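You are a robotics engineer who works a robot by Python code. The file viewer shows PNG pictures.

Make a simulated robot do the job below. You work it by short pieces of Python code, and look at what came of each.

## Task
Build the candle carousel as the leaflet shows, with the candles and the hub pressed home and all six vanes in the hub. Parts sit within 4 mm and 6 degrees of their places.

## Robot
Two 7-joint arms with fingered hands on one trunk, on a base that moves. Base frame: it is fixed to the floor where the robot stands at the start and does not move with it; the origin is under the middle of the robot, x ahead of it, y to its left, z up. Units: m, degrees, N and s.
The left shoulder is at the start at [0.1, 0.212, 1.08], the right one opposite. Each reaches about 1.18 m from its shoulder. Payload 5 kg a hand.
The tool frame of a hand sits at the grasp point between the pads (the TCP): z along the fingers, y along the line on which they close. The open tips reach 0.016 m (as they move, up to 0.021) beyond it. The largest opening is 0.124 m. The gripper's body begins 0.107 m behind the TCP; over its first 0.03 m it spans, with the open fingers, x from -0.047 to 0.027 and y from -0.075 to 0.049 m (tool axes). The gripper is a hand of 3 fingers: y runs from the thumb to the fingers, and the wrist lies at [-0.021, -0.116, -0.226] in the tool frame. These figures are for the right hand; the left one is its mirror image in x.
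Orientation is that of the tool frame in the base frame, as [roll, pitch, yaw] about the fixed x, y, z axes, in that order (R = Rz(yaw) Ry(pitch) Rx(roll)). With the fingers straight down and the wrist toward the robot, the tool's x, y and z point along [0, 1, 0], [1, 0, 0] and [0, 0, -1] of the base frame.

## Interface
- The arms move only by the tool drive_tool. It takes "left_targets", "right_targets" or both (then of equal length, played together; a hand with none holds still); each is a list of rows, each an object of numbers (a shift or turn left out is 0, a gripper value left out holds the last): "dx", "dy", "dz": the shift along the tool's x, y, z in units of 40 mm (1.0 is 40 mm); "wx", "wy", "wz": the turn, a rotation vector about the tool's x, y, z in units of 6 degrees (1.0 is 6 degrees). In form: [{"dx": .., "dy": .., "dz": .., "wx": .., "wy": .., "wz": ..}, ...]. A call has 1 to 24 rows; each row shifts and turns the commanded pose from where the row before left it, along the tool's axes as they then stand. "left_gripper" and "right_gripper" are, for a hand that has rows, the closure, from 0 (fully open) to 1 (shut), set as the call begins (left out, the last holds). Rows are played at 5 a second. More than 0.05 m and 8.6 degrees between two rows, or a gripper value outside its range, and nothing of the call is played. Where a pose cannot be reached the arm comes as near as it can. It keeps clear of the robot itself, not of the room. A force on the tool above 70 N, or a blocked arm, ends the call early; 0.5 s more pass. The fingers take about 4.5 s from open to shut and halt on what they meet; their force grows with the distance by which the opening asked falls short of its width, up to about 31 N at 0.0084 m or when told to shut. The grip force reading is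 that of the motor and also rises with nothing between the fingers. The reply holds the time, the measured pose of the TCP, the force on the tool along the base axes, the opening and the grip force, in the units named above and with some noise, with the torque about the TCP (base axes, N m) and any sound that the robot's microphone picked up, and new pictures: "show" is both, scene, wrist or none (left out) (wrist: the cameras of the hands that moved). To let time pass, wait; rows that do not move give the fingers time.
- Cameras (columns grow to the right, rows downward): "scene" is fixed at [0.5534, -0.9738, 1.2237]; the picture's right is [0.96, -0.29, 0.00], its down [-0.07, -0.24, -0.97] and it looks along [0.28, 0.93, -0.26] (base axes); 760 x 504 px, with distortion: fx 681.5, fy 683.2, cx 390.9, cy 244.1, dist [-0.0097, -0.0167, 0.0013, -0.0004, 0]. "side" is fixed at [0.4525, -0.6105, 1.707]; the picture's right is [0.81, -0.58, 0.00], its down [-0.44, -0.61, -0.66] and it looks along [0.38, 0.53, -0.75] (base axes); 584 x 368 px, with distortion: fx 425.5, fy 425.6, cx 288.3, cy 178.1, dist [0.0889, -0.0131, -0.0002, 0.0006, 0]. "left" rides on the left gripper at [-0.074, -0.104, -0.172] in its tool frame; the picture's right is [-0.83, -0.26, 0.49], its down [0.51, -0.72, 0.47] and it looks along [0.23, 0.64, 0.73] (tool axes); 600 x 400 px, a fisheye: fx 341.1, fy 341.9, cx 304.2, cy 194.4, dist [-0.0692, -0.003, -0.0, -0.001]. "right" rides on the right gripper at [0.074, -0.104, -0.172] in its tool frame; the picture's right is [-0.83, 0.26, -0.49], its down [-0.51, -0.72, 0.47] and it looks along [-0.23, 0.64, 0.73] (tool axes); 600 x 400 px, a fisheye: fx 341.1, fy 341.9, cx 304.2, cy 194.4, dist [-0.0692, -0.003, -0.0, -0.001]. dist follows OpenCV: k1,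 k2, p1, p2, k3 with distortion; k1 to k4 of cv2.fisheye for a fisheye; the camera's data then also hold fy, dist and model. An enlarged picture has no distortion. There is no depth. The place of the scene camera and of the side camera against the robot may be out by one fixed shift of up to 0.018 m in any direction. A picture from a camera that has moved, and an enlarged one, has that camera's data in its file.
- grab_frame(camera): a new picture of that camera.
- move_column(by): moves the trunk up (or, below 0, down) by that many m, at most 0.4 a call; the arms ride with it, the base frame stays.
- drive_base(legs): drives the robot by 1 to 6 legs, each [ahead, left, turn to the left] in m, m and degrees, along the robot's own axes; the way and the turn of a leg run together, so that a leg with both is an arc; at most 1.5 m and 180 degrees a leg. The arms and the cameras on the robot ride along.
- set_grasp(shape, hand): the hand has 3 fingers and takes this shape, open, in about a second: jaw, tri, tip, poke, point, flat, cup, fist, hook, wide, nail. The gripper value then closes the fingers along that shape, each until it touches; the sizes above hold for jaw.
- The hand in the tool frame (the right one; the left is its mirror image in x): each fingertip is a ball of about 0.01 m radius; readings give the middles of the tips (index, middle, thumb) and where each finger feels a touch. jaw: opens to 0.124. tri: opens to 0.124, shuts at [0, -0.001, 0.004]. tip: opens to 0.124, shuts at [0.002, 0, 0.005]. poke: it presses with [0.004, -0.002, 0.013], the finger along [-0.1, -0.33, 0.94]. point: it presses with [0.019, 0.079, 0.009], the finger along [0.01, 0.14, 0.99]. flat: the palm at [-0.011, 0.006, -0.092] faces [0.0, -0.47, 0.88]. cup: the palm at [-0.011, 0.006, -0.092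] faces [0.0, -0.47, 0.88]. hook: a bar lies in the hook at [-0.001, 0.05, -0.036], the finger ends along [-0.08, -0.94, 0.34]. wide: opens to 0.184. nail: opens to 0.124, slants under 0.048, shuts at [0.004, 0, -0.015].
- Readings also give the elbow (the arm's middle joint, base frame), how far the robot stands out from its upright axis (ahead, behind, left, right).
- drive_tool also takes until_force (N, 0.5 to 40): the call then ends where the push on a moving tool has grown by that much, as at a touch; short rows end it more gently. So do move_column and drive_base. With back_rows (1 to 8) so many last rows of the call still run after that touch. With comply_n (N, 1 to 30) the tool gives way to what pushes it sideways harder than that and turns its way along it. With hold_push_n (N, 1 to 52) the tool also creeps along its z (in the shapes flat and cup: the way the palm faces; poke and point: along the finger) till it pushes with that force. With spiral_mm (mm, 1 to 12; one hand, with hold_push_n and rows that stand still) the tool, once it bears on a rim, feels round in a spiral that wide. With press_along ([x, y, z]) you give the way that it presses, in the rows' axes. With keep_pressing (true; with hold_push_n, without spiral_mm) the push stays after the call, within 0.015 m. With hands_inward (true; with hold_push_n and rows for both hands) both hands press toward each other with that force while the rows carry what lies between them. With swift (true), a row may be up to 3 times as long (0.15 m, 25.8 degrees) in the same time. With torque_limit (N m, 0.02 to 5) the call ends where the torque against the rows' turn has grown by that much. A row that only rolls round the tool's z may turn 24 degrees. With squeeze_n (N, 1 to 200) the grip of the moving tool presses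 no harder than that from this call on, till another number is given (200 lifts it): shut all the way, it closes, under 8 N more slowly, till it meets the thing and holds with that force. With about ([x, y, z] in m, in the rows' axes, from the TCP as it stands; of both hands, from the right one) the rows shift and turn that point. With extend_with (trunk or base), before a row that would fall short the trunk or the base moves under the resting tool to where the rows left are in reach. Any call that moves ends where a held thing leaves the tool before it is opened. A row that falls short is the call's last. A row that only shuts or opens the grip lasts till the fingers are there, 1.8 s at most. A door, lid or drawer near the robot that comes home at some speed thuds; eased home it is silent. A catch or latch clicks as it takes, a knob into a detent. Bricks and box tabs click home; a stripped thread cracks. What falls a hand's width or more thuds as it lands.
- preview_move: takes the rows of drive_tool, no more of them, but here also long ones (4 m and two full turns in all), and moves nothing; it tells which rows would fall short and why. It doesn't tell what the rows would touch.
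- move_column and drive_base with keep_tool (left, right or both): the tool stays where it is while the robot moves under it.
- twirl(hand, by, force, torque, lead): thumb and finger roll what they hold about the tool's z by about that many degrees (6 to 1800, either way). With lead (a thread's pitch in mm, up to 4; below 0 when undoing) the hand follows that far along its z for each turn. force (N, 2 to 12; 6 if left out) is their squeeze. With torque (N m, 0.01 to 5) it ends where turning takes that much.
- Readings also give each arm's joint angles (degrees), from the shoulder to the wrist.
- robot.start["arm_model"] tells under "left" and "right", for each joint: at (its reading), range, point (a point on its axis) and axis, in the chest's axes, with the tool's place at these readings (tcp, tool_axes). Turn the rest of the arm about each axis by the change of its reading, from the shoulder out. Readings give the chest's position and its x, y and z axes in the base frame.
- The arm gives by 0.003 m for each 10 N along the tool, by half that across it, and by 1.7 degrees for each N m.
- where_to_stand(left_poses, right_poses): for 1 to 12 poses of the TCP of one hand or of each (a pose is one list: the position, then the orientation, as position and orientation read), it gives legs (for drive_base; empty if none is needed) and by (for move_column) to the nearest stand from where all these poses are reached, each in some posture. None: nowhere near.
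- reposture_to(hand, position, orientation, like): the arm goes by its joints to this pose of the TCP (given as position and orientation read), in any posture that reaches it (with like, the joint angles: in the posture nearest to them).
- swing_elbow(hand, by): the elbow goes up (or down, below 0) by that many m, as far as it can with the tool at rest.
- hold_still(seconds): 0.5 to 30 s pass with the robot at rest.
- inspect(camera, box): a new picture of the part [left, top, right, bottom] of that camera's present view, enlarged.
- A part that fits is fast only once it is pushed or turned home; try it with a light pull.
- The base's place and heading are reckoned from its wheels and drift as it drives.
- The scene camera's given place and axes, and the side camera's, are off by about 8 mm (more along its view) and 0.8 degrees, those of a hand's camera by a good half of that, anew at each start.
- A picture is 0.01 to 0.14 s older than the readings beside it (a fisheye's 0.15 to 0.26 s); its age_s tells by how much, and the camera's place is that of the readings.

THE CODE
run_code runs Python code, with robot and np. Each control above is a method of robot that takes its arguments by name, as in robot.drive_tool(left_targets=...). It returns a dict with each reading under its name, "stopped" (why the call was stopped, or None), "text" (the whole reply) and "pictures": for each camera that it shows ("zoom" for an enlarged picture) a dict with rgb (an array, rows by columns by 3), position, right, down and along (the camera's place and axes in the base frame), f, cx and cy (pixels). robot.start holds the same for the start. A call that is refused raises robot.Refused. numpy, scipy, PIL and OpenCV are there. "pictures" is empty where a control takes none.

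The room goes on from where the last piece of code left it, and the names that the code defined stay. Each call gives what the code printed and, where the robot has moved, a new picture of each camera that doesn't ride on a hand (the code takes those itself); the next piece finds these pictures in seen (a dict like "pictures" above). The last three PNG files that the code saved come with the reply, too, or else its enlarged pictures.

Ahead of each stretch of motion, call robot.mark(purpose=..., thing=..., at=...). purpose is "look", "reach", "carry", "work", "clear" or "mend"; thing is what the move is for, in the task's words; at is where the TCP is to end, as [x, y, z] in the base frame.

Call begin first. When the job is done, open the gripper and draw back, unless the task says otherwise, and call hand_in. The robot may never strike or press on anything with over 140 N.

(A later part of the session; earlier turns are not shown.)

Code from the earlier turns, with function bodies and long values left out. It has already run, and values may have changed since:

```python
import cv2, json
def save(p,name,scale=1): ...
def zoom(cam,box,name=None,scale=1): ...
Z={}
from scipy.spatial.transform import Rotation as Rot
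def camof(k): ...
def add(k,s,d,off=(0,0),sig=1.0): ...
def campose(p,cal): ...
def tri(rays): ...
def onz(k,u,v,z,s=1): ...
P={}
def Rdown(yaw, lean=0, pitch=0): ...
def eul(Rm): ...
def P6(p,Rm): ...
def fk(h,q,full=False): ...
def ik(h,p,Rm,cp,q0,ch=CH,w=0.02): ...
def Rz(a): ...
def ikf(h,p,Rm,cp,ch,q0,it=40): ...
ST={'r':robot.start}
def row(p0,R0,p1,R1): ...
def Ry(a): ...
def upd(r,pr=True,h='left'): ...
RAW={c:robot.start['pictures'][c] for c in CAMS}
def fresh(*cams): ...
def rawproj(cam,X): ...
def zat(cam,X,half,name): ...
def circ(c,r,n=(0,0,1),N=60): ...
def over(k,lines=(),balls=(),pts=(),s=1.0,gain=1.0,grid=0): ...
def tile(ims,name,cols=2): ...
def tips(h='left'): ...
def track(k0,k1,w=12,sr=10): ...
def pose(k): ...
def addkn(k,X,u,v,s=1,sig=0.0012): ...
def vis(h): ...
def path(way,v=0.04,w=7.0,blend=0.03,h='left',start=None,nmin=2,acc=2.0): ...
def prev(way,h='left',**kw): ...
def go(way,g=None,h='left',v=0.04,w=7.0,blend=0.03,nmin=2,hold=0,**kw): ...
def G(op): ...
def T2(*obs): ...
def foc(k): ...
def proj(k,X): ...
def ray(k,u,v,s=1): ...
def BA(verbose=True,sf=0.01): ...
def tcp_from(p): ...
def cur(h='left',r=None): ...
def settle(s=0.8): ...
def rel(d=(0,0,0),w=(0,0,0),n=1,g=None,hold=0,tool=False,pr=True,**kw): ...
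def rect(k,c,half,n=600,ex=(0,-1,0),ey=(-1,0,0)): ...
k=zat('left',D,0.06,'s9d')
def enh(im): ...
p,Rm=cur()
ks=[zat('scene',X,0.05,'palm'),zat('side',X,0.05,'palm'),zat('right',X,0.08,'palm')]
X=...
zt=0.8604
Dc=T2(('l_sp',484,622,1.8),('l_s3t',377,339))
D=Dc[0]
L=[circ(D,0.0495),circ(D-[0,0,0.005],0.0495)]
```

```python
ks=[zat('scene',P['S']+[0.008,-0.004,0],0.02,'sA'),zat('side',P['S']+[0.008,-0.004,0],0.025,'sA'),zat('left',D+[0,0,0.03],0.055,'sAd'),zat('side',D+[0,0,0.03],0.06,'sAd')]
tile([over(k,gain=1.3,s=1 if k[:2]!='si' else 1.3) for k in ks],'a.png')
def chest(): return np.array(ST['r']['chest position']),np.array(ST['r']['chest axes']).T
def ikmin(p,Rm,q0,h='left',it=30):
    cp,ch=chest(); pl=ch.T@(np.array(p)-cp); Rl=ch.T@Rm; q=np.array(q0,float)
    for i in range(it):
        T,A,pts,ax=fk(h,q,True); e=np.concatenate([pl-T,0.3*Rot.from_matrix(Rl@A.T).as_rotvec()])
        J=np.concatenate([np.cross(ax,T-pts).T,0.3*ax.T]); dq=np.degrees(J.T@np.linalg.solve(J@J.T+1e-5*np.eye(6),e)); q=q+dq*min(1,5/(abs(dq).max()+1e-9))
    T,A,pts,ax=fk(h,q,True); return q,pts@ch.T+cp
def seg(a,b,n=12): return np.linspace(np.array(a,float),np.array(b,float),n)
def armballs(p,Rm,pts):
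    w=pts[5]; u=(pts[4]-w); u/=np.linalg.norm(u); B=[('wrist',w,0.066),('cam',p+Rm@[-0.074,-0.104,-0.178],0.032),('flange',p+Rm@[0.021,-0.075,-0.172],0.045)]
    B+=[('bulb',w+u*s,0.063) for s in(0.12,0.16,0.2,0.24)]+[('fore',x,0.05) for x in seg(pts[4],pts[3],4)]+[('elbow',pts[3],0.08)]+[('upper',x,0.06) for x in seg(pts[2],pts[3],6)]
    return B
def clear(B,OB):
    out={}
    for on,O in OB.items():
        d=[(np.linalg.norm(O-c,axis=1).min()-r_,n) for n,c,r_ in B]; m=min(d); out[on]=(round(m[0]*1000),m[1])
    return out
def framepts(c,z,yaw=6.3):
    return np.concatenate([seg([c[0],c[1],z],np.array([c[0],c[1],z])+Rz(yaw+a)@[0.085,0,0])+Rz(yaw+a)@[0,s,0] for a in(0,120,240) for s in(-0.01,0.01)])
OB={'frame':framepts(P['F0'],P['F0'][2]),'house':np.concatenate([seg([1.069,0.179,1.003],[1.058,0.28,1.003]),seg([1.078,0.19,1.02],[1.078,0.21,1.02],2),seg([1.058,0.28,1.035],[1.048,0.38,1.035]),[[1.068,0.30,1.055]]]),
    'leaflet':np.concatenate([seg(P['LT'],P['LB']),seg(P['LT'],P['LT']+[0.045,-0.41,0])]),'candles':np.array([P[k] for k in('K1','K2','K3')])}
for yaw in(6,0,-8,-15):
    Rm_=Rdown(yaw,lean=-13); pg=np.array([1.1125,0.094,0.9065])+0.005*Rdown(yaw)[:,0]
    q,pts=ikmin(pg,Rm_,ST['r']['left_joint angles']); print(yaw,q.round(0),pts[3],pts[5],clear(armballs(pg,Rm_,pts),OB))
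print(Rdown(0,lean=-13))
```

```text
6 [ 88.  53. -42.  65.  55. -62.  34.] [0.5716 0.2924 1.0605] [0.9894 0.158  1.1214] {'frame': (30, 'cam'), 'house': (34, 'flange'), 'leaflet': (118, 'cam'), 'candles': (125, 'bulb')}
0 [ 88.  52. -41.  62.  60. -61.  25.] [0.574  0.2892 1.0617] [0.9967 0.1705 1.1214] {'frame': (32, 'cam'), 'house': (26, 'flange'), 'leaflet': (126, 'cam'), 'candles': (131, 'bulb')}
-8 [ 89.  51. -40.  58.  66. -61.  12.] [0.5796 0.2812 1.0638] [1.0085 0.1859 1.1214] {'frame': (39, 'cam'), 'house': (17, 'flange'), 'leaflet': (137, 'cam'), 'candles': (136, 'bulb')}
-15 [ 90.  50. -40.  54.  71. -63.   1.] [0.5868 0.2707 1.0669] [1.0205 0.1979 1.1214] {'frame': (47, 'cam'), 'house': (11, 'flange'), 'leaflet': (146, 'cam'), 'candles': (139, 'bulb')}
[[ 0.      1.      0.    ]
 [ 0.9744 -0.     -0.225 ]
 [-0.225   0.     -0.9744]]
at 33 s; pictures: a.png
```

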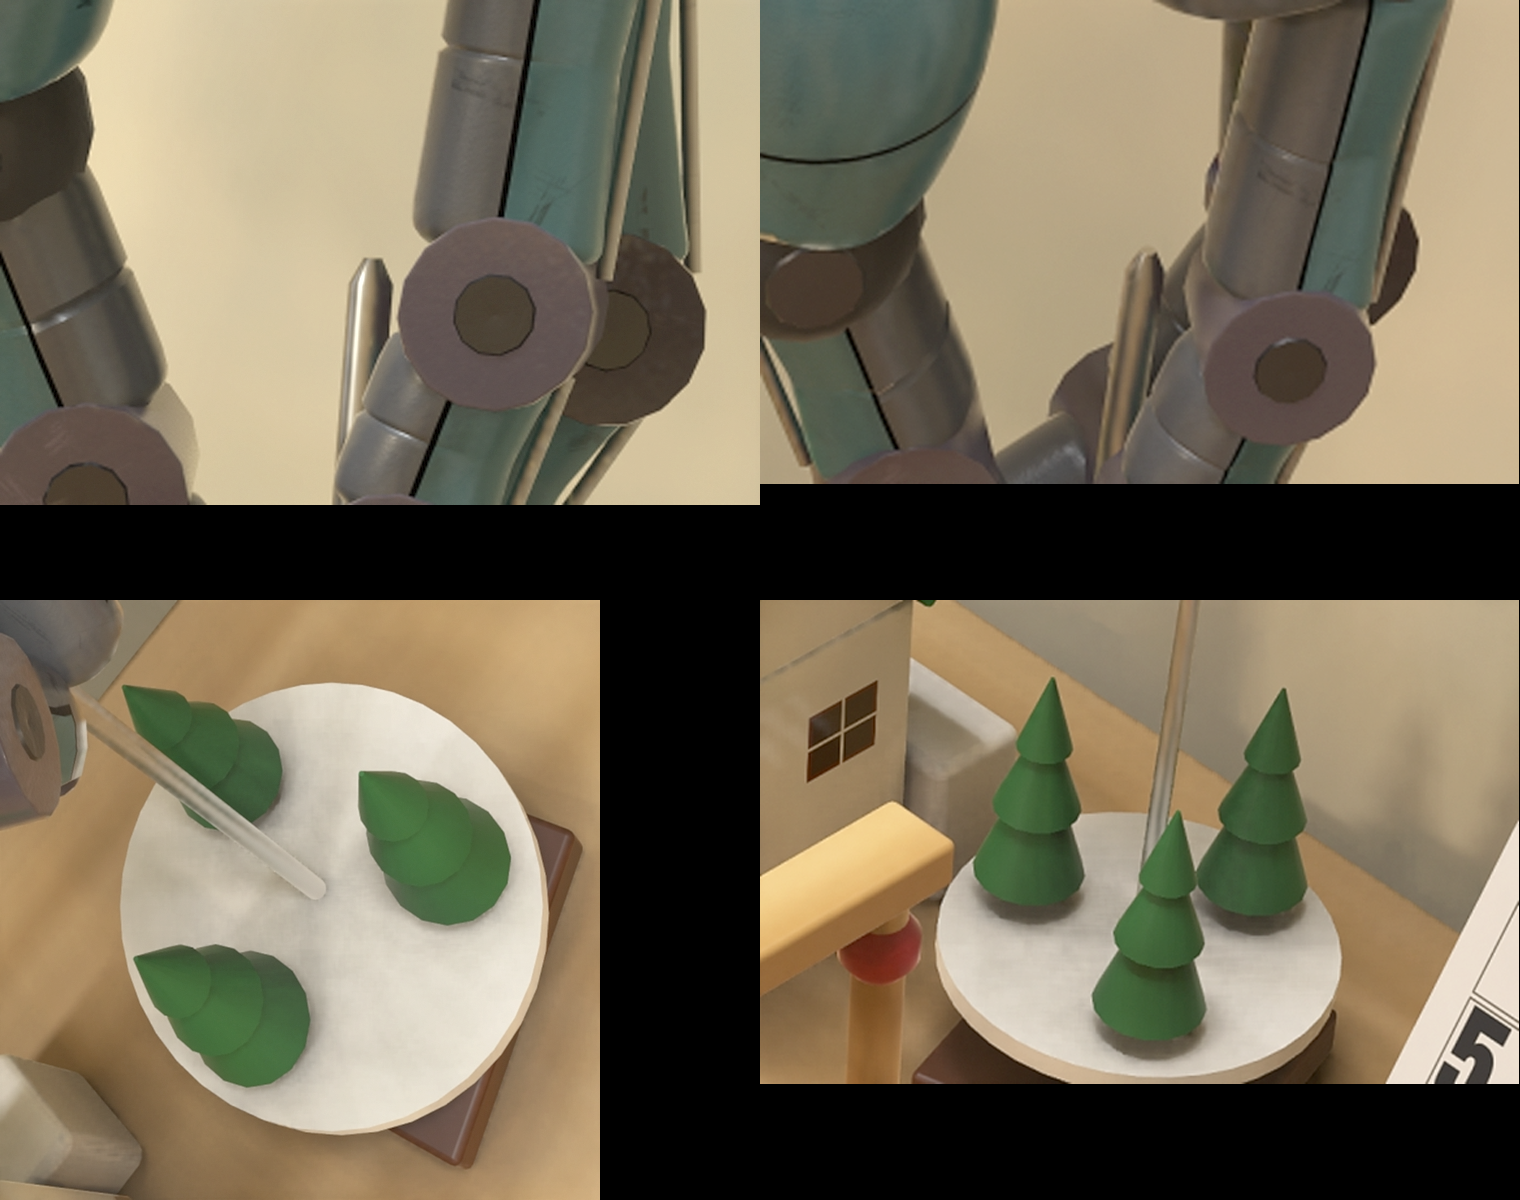

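```python
SA=T2(('sc_sA',373,259),('si_sA',387,252,1.3)); 
TT=[T2(('l_sAd',136,360),('si_sAd',292,78,1.3),('sc_s9b',291,45)),T2(('l_sAd',362,174),('si_sAd',417,212,1.3),('sc_s9b',377,101)),T2(('l_sAd',125,88),('si_sAd',524,89,1.3),('sc_s9b',529,68))]
print(SA,TT)
Tc=np.mean([t[0] for t in TT],0); ax=SA[0]-Tc; ax/=np.linalg.norm(ax); n_=np.cross(TT[1][0]-TT[0][0],TT[2][0]-TT[0][0]); n_/=np.linalg.norm(n_); print(ax,n_,Tc)
def align(a,b):
    a=np.array(a,float)/np.linalg.norm(a); b=np.array(b,float)/np.linalg.norm(b); c=np.cross(a,b); s=np.linalg.norm(c)
    return Rot.from_rotvec(c/max(s,1e-12)*np.arctan2(s,a@b)).as_matrix()
Dm=Tc-ax*0.069; print('rim centre',Dm)
Rt=align([0,0,1],ax); Rg=Rt@Rdown(2,lean=-13); xg=Rt@Rdown(2)[:,0]
pg=Dm+0.005*xg-Rg@[0,0,0.0045]
robot.mark(purpose='mend',thing='spindle with turntable',at=[float(a) for a in pg])
p,Rm=cur()
r=go([(p+ax*0.066,Rm)],v=0.02); fresh('left')
pre=pg+ax*0.215+xg*0.010-[0.006,0,0]
r=go([(pre,Rg)],g=G(0.116),v=0.01,w=2.0,hold=4); print(r['left_fingertips'])
settle(1.5); print(cur()[0],pre)
```

```text
(array([1.1198, 0.0894, 1.1062]), array([0.05, 0.05])) [(array([1.1024, 0.1215, 0.9724]), array([0.55, 0.55, 0.31])), (array([1.0961, 0.0663, 0.9712]), array([0.43, 0.34, 0.42])), (array([1.147 , 0.0884, 0.9701]), array([0.68, 0.64, 0.19]))]
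[ 0.0346 -0.0199  0.9992] [ 0.0315 -0.0255  0.9992] [1.1152 0.092  0.9712]
rim centre [1.1128 0.0934 0.9023]
t 34.8 stopped: None pos [1.1083, 0.0936, 1.1274] ori [179.6, 0.0, 69.8] F [-0.2, -1.1, -0.9] M [0.0, -0.01, 0.02] gap 0.0001 grip 3.8
   > left joints allow a turn about the tool's z of: [40.0, -110.0]
t 38.7 stopped: None pos [1.1139, 0.1055, 1.1222] ori [-178.1, 11.7, 92.3] F [0.7, -0.1, 0.0] M [-0.02, -0.01, -0.03] gap 0.1148 grip 0.2
   > left_mean force: [-0.25, -0.13, 0.19]
   > right_mean force: [0.34, -0.09, -0.04]
   > left joints allow a turn about the tool's z of: [60.0, -80.0]
[[-0.012, 0.0669, 0.0049], [0.0132, 0.0671, 0.0046], [-0.0002, -0.0684, 0.0031]]
[1.1123 0.1059 1.1226] [1.1138 0.1051 1.1218]
at 39 s; pictures: scene, side
```

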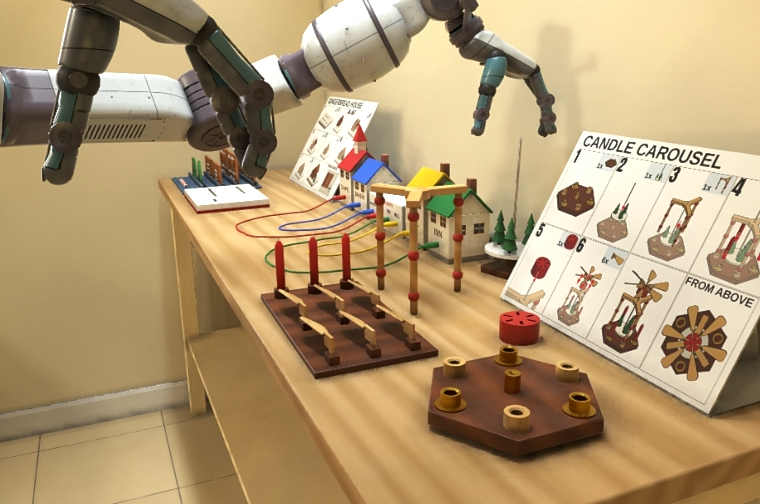

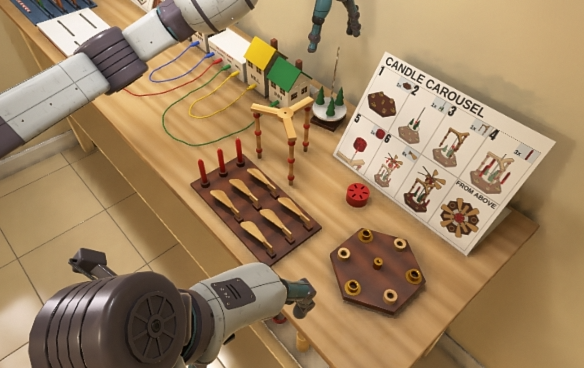

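```python
ks=[zat('scene',SA[0],0.02,'sB'),zat('left',SA[0],0.02,'sB'),zat('left',D+[0,0,0.04],0.055,'sBd'),zat('scene',D+[0,0,0.04],0.055,'sBd')]
tile([over(k,gain=1.3,pts=[SA[0]]+[t[0] for t in TT]) for k in ks],'a.png')
```

```text
at 39 s; pictures: a.png
```

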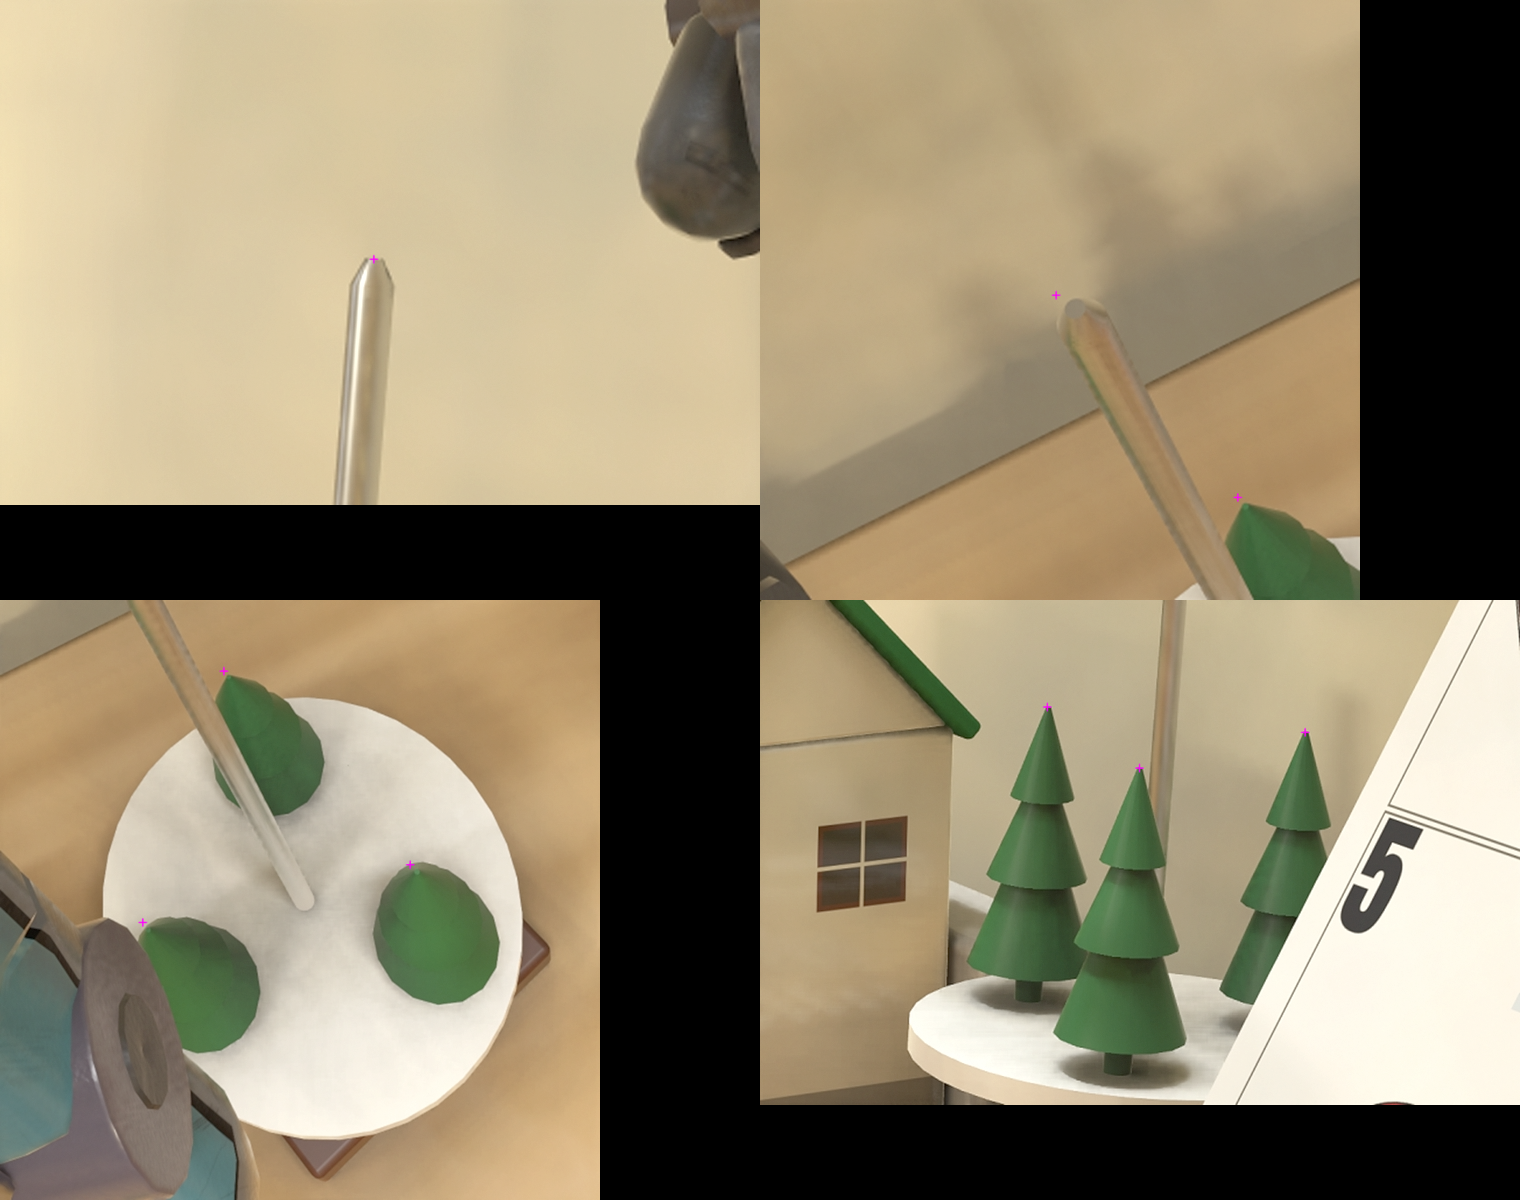

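```python
r=go([(pg+ax*0.10+xg*0.008-[0.002,0,0],Rg),(pg+ax*0.025+xg*0.003,Rg)],v=0.02,hold=1); print(r['left_fingertips'],r['left_elbow'])
settle(1.0); print(cur()[0],pg+ax*0.025+xg*0.003); tp=tips()
ks=[zat('side',D+[-0.03,0.03,0.1],0.13,'sC'),zat('scene',D+[-0.03,0.0,0.1],0.13,'sC'),zat('side',D+[0,0,0.01],0.06,'sCd')]
tile([over(k,gain=1.3,balls=[(t,0.01) for t in tp],s=1.3 if k[:2]!='si' else 1.7) for k in ks]+[cv2.resize(RAW['left']['rgb'],None,fx=1.6,fy=1.6)],'a.png')
```

```text
t 41.4 stopped: None pos [1.115, 0.1027, 0.9287] ori [-178.0, 11.5, 92.3] F [-0.1, 0.9, 0.5] M [0.0, -0.06, -0.03] gap 0.1148 grip 0.1
   > left joints allow a turn about the tool's z of: [60.0, -90.0]
[[-0.012, 0.0669, 0.0049], [0.0132, 0.0671, 0.0046], [-0.0002, -0.0684, 0.0031]] [0.584, 0.2846, 1.0782]
[1.1144 0.1031 0.9289] [1.1135 0.1018 0.9318]
at 41 s; pictures: scene, side, a.png
```

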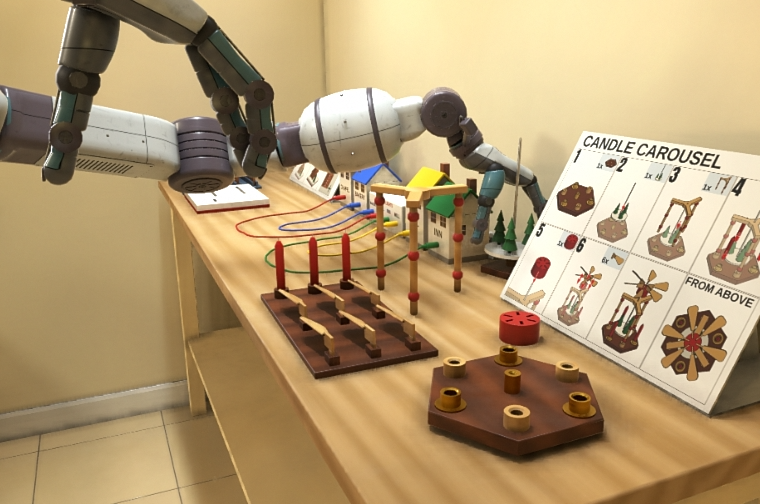

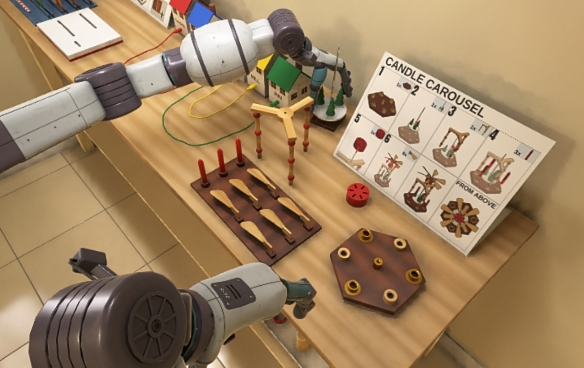

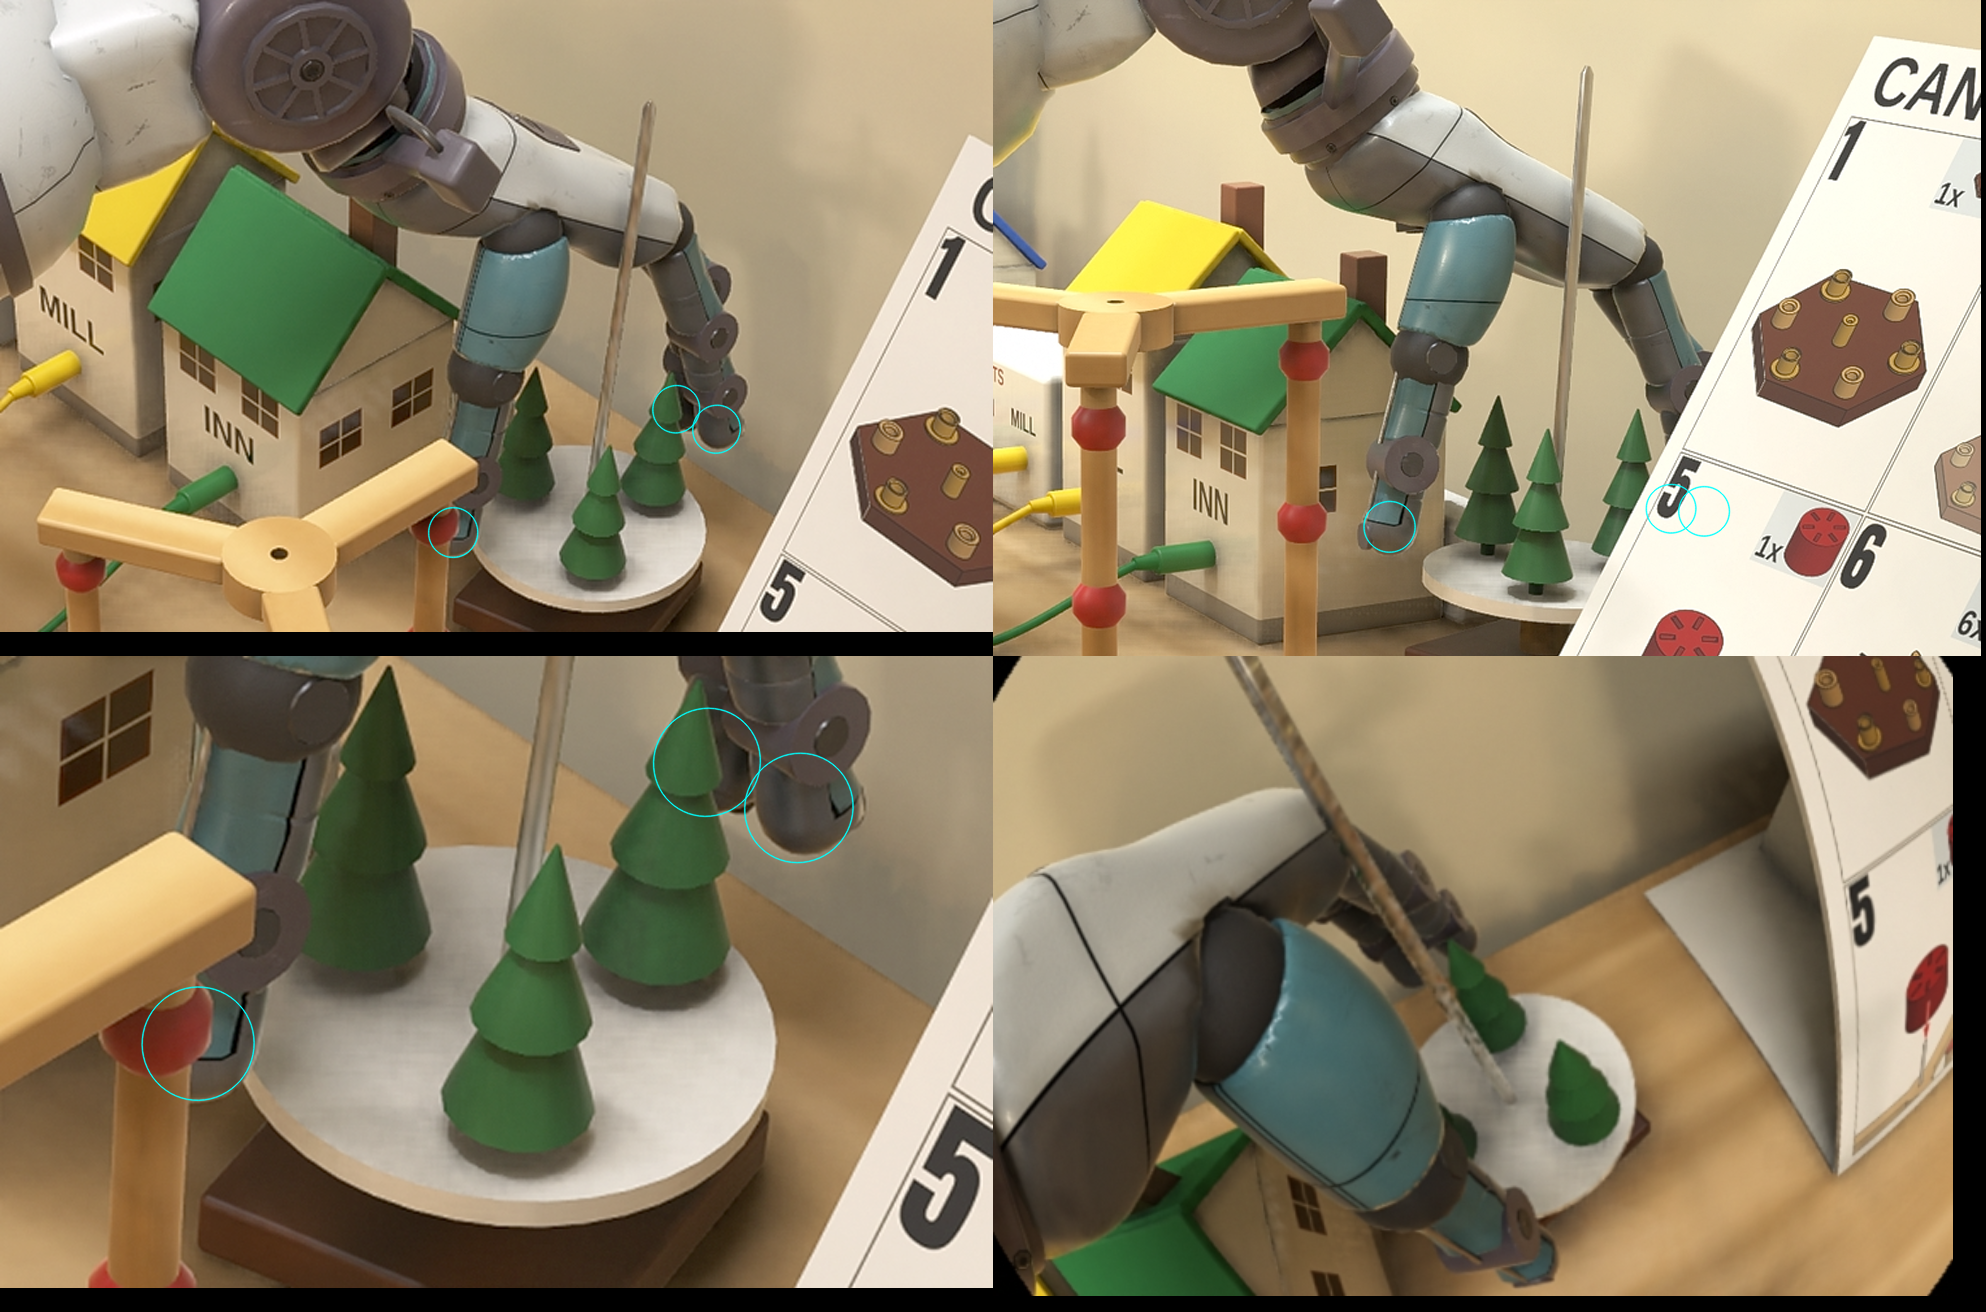

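```python
r=go([(pg,Rg)],v=0.005,until_force=4,g=G(0.108),hold=1); print(r['left_fingertips'])
settle(1.0); print(cur()[0],pg); tp=tips(); print((tp-Dm)@ (Rt@Rdown(2)))
L=[circ(Dm+ax*0.003,0.05,ax),circ(Dm-ax*0.003,0.05,ax)]
ks=[zat('scene',tp[2],0.025,'sD'),zat('side',tp[0],0.03,'sD'),zat('left',tp[0],0.03,'sD'),zat('left',tp[2],0.03,'sD2')]
tile([over(k,gain=1.5,lines=L,balls=[(t,0.01) for t in tp],s=1 if k[:2]!='si' else 1.3) for k in ks],'a.png')
```

```text
t 43.2 stopped: None pos [1.1123, 0.0987, 0.9104] ori [-178.1, 11.6, 92.3] F [-0.9, -0.8, -0.3] M [0.01, -0.02, -0.01] gap 0.1063 grip 0.1
   > left joints allow a turn about the tool's z of: [60.0, -90.0]
[[-0.0116, 0.0645, 0.0048], [0.0129, 0.0643, 0.0054], [-0.0003, -0.0647, 0.0033]]
[1.1122 0.0982 0.9097] [1.1127 0.0993 0.9068]
[[-0.0075  0.0639 -0.0051]
 [ 0.0162  0.0637  0.0009]
 [ 0.0041 -0.0653 -0.0042]]
at 43 s; pictures: scene, side, a.png
```

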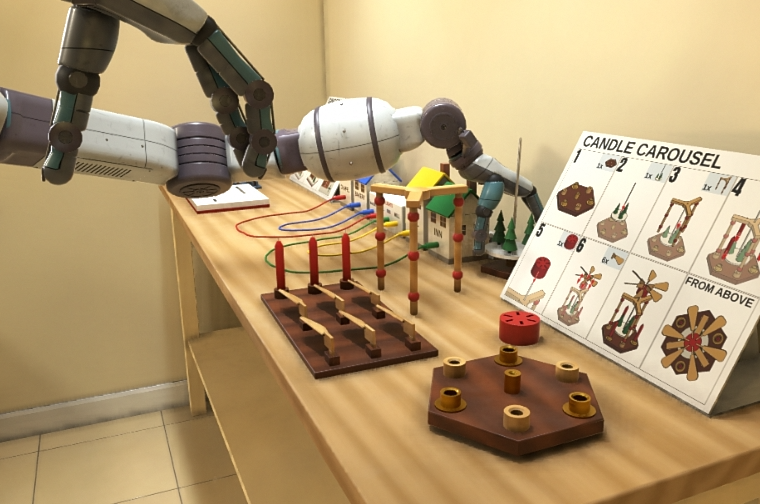

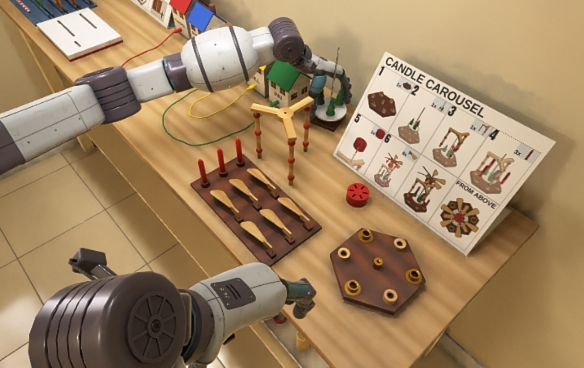

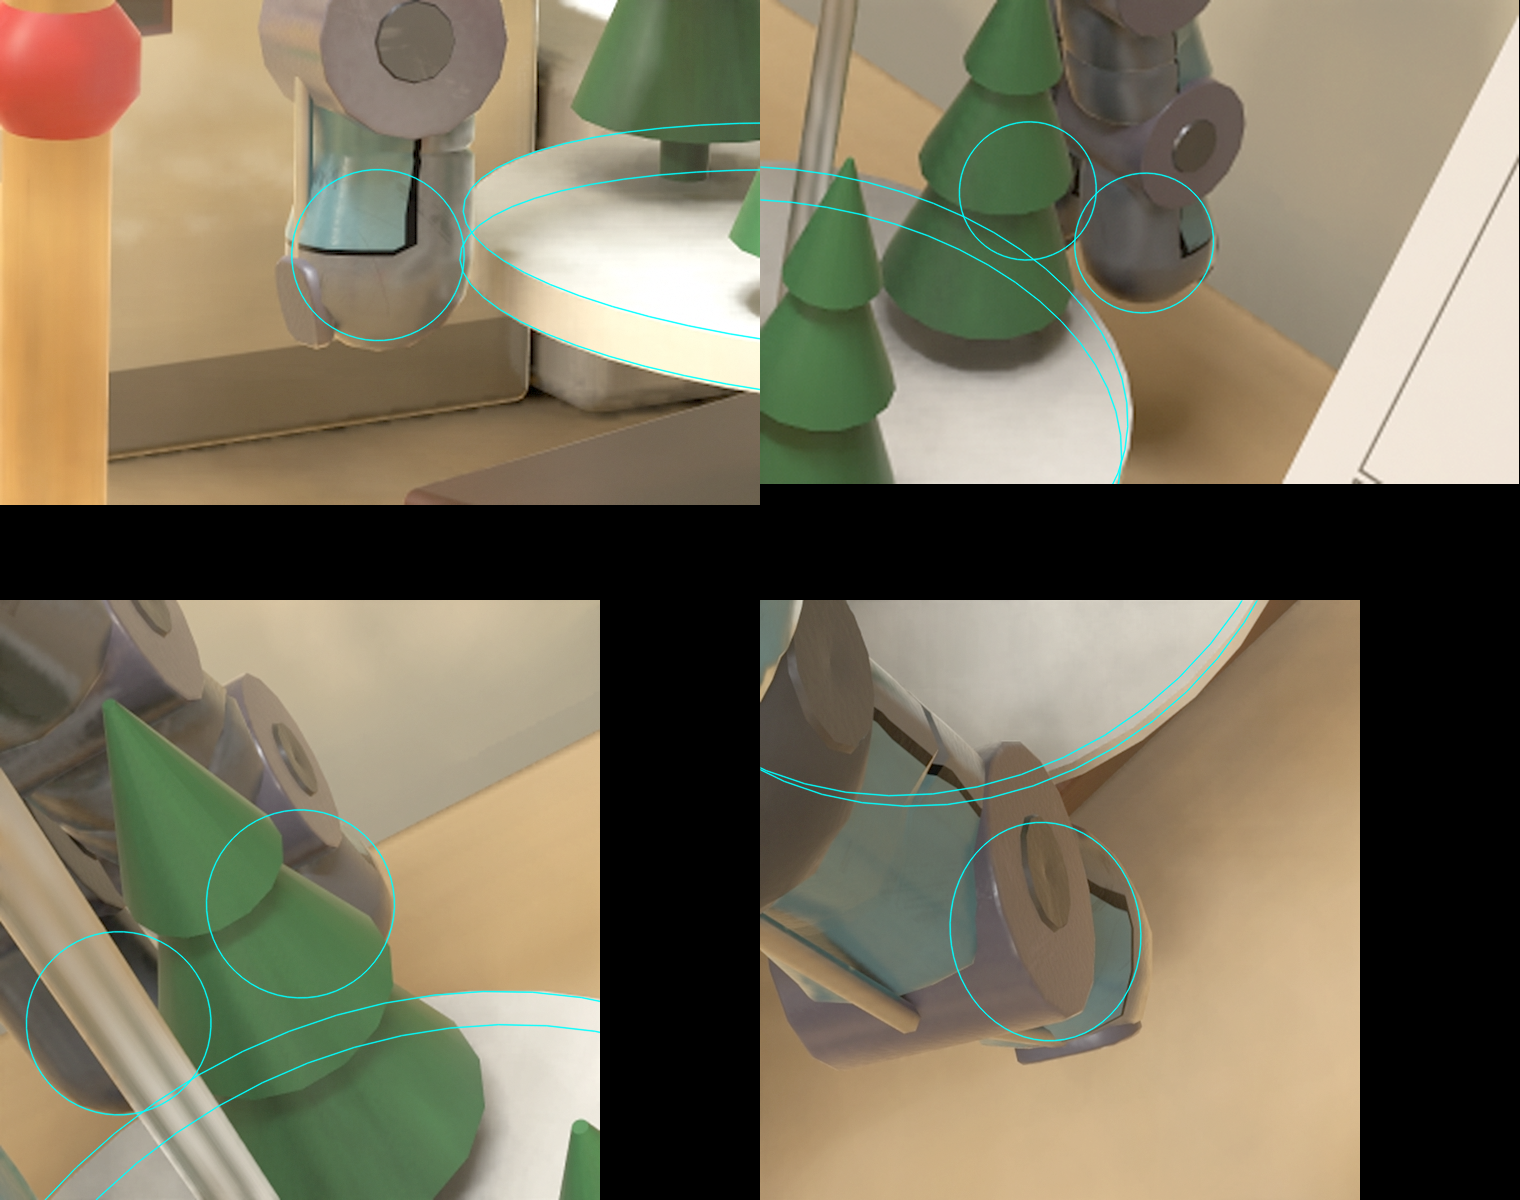

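```python
CMD=list(cur())
def apply_rows(rows):
    for w in rows:
        CMD[0]=CMD[0]+CMD[1]@(0.04*np.array([w.get(k,0) for k in('dx','dy','dz')]))
        CMD[1]=CMD[1]@Rot.from_rotvec(np.radians(6*np.array([w.get(k,0) for k in('wx','wy','wz')]))).as_matrix()
def upd(r,pr=True,h='left'):
    ST['r']=r
    if pr:
        print('t',r['time'],'stopped:',r['stopped'],'pos',r[h+'_position'],'ori',r[h+'_orientation'],'F',r[h+'_force'],'M',r[h+'_moment'],'gap',r[h+'_finger_gap'],'grip',r[h+'_grip_force'],'tips',r[h+'_fingertips'])
        std=('time','_position','_orientation','_force','_moment','_finger_gap','_shape','_fingertips','_joint angles','_elbow','trunk travel','robot x','stands out','chest ','right_mean','left joints allow')
        for l in r['text'].split('\n'):
            k=l.split(':')[0]
            if not any(k.endswith(s) or k.startswith(s) for s in std): print('   >',l)
    return r
def play(rows,g=None,pr=True,**kw):
    for i in range(0,len(rows),24):
        a={'left_targets':rows[i:i+24]}
        if g is not None: a['left_gripper']=g
        r=robot.drive_tool(**a,**kw); upd(r,pr=(pr and i+24>=len(rows)) or bool(r['stopped'])); apply_rows(rows[i:i+24])
        if r['stopped']: break
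    fresh('left')
    if r['stopped'] or 'hold_push_n' in kw or 'comply_n' in kw or np.linalg.norm(cur()[0]-CMD[0])>0.008:
        settle(0.5); print('   (aim reset; was off by',(cur()[0]-CMD[0])*1000,')'); CMD[:]=cur()
    return r
STILL={'dx':0.0}
def go(way,g=None,v=0.04,w=7.0,blend=0.03,nmin=2,hold=0,acc=2.0,**kw):
    return play(path(way,v,w,blend,start=tuple(CMD),nmin=nmin,acc=acc)+[STILL]*hold,g,**kw)
def rel(d=(0,0,0),w=(0,0,0),n=1,g=None,hold=0,tool=False,**kw):
    Rm=CMD[1]; d=np.array(d,float); w=np.array(w,float)
    if not tool: d=Rm.T@d; w=Rm.T@w
    return play([dict(zip(('dx','dy','dz','wx','wy','wz'),[float(a) for a in(*(d/0.04/n),*(w/6/n))]))]*n+[STILL]*hold,g,**kw)
def err(): 
    p,Rm=cur(); print('tcp',p,'off aim mm',((p-CMD[0])*1000).round(2),'deg',np.degrees(Rot.from_matrix(Rm@CMD[1].T).as_rotvec()).round(2))
rel(-ax*0.0027+[0.0004,0,0],pr=False)
r=rel(g=1.0,squeeze_n=8)
settle(1.0); err(); tp=tips(); print((tp-Dm)@ (Rt@Rdown(2)))
ks=[zat('scene',tp[2],0.025,'sE'),zat('side',D+[0,0,0.02],0.06,'sE'),zat('scene',SA[0],0.02,'sEt'),zat('side',SA[0],0.025,'sEt')]
tile([over(k,gain=1.5,lines=L,pts=[SA[0]]+[t[0] for t in TT],s=1 if k[:2]!='si' else 1.3) for k in ks],'a.png')
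```

```text
t 45.1 stopped: None pos [1.1132, 0.0988, 0.9064] ori [-178.1, 11.6, 92.3] F [-0.2, 0.0, 0.6] M [0.01, -0.01, -0.02] gap 0.0926 grip 7.9 tips [[-0.0125, 0.0554, 0.0054], [0.012, 0.0532, 0.0052], [0.0002, -0.0578, 0.0042]]
   > left_mean force: [-0.11, -0.07, -0.04]
   > left_touch: [[-0.0125, 0.0476, 0.0051], [0.0107, 0.0462, 0.0037], [-0.0006, -0.0495, 0.004]]
tcp [1.1121 0.0991 0.9058] off aim mm [-0.48  0.88 -1.21] deg [-0.02  0.05 -0.  ]
[[-0.0077  0.0547 -0.0008]
 [ 0.0162  0.0526  0.0045]
 [ 0.0052 -0.0584  0.0007]]
at 45 s; pictures: scene, side, a.png
```

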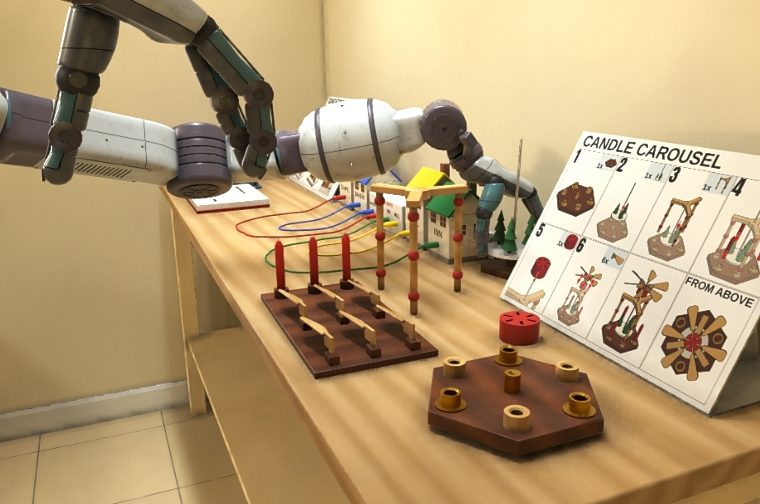

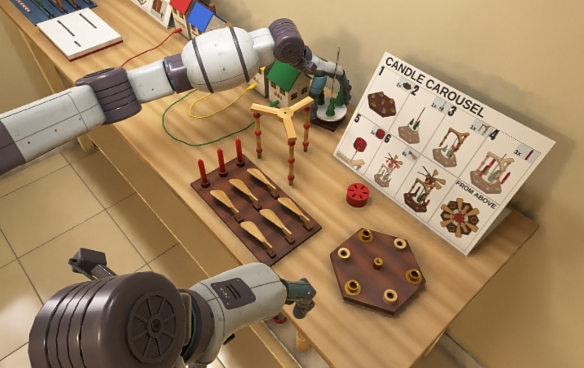

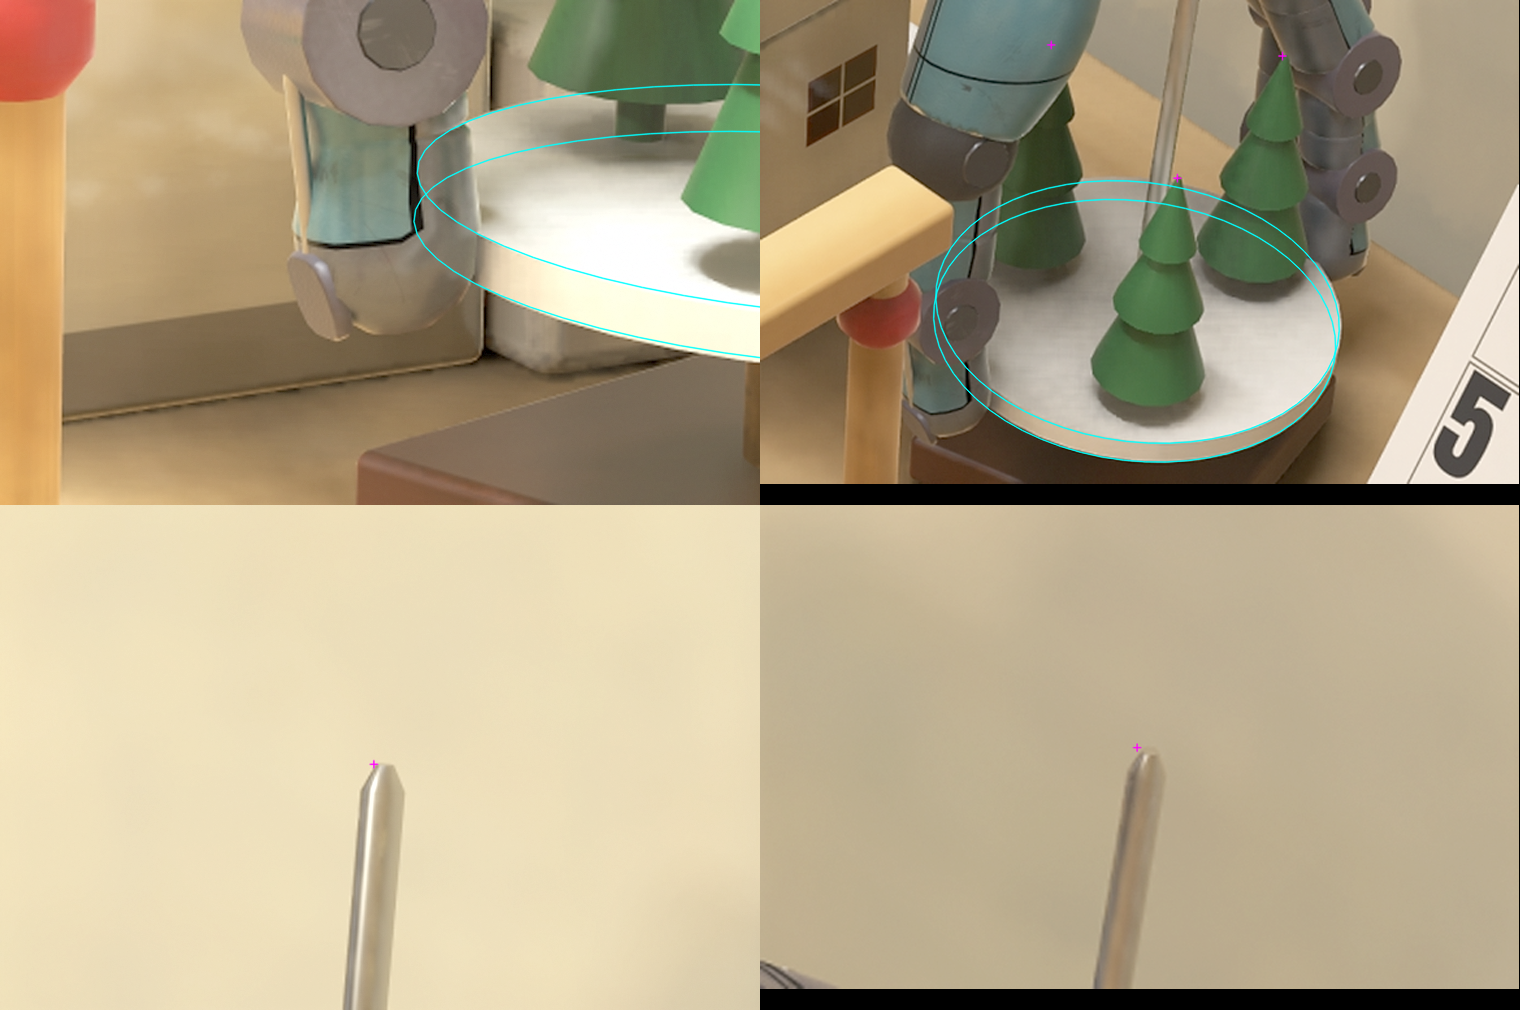

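```python
SE=T2(('sc_sEt',384,260),('si_sEt',389,246,1.3)); ax=SE[0]-Dm; ax/=np.linalg.norm(ax); print(SE,ax)
p,Rm=cur(); SP_T=(Rm.T@(Dm-p),Rm.T@ax); TT_T=[Rm.T@(t[0]-p) for t in TT]+[Rm.T@(SE[0]-p)]
robot.mark(purpose='carry',thing='spindle with turntable',at=[0.879,-0.354,0.92])
r=go([(CMD[0]+ax*0.045,CMD[1])],v=0.008,hold=1)
settle(1.0); err(); p,Rm=cur(); c=p+Rm@SP_T[0]; a=Rm@SP_T[1]
L=[circ(c+a*0.003,0.05,a),circ(c-a*0.003,0.05,a),[c,c-a*0.03]]; pts=[p+Rm@t for t in TT_T]
ks=[zat('scene',c,0.06,'sF'),zat('side',c+[0,0,0.02],0.06,'sF'),zat('scene',pts[3],0.02,'sFt'),zat('side',pts[3],0.025,'sFt')]
tile([over(k,gain=1.5,lines=L,pts=pts,s=1 if k[:2]!='si' else 1.3) for k in ks],'a.png')
```

```text
(array([1.1204, 0.0877, 1.1062]), array([0.08, 0.08])) [ 0.0373 -0.0278  0.9989]
t 47.1 stopped: None pos [1.1148, 0.0962, 0.9495] ori [-177.9, 11.7, 92.4] F [0.1, 0.4, -0.6] M [-0.01, 0.02, -0.02] gap 0.0918 grip 7.8 tips [[-0.0125, 0.0554, 0.0054], [0.012, 0.0532, 0.0052], [0.0006, -0.0587, 0.0034]]
   > left_touch: [[-0.0125, 0.0471, 0.0045], [0.0107, 0.0474, 0.0043], [-0.001, -0.0497, 0.004]]
tcp [1.1165 0.0982 0.9496] off aim mm [ 2.29  1.19 -2.32] deg [ 0.04 -0.06  0.03]
at 47 s; pictures: scene, side, a.png
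```

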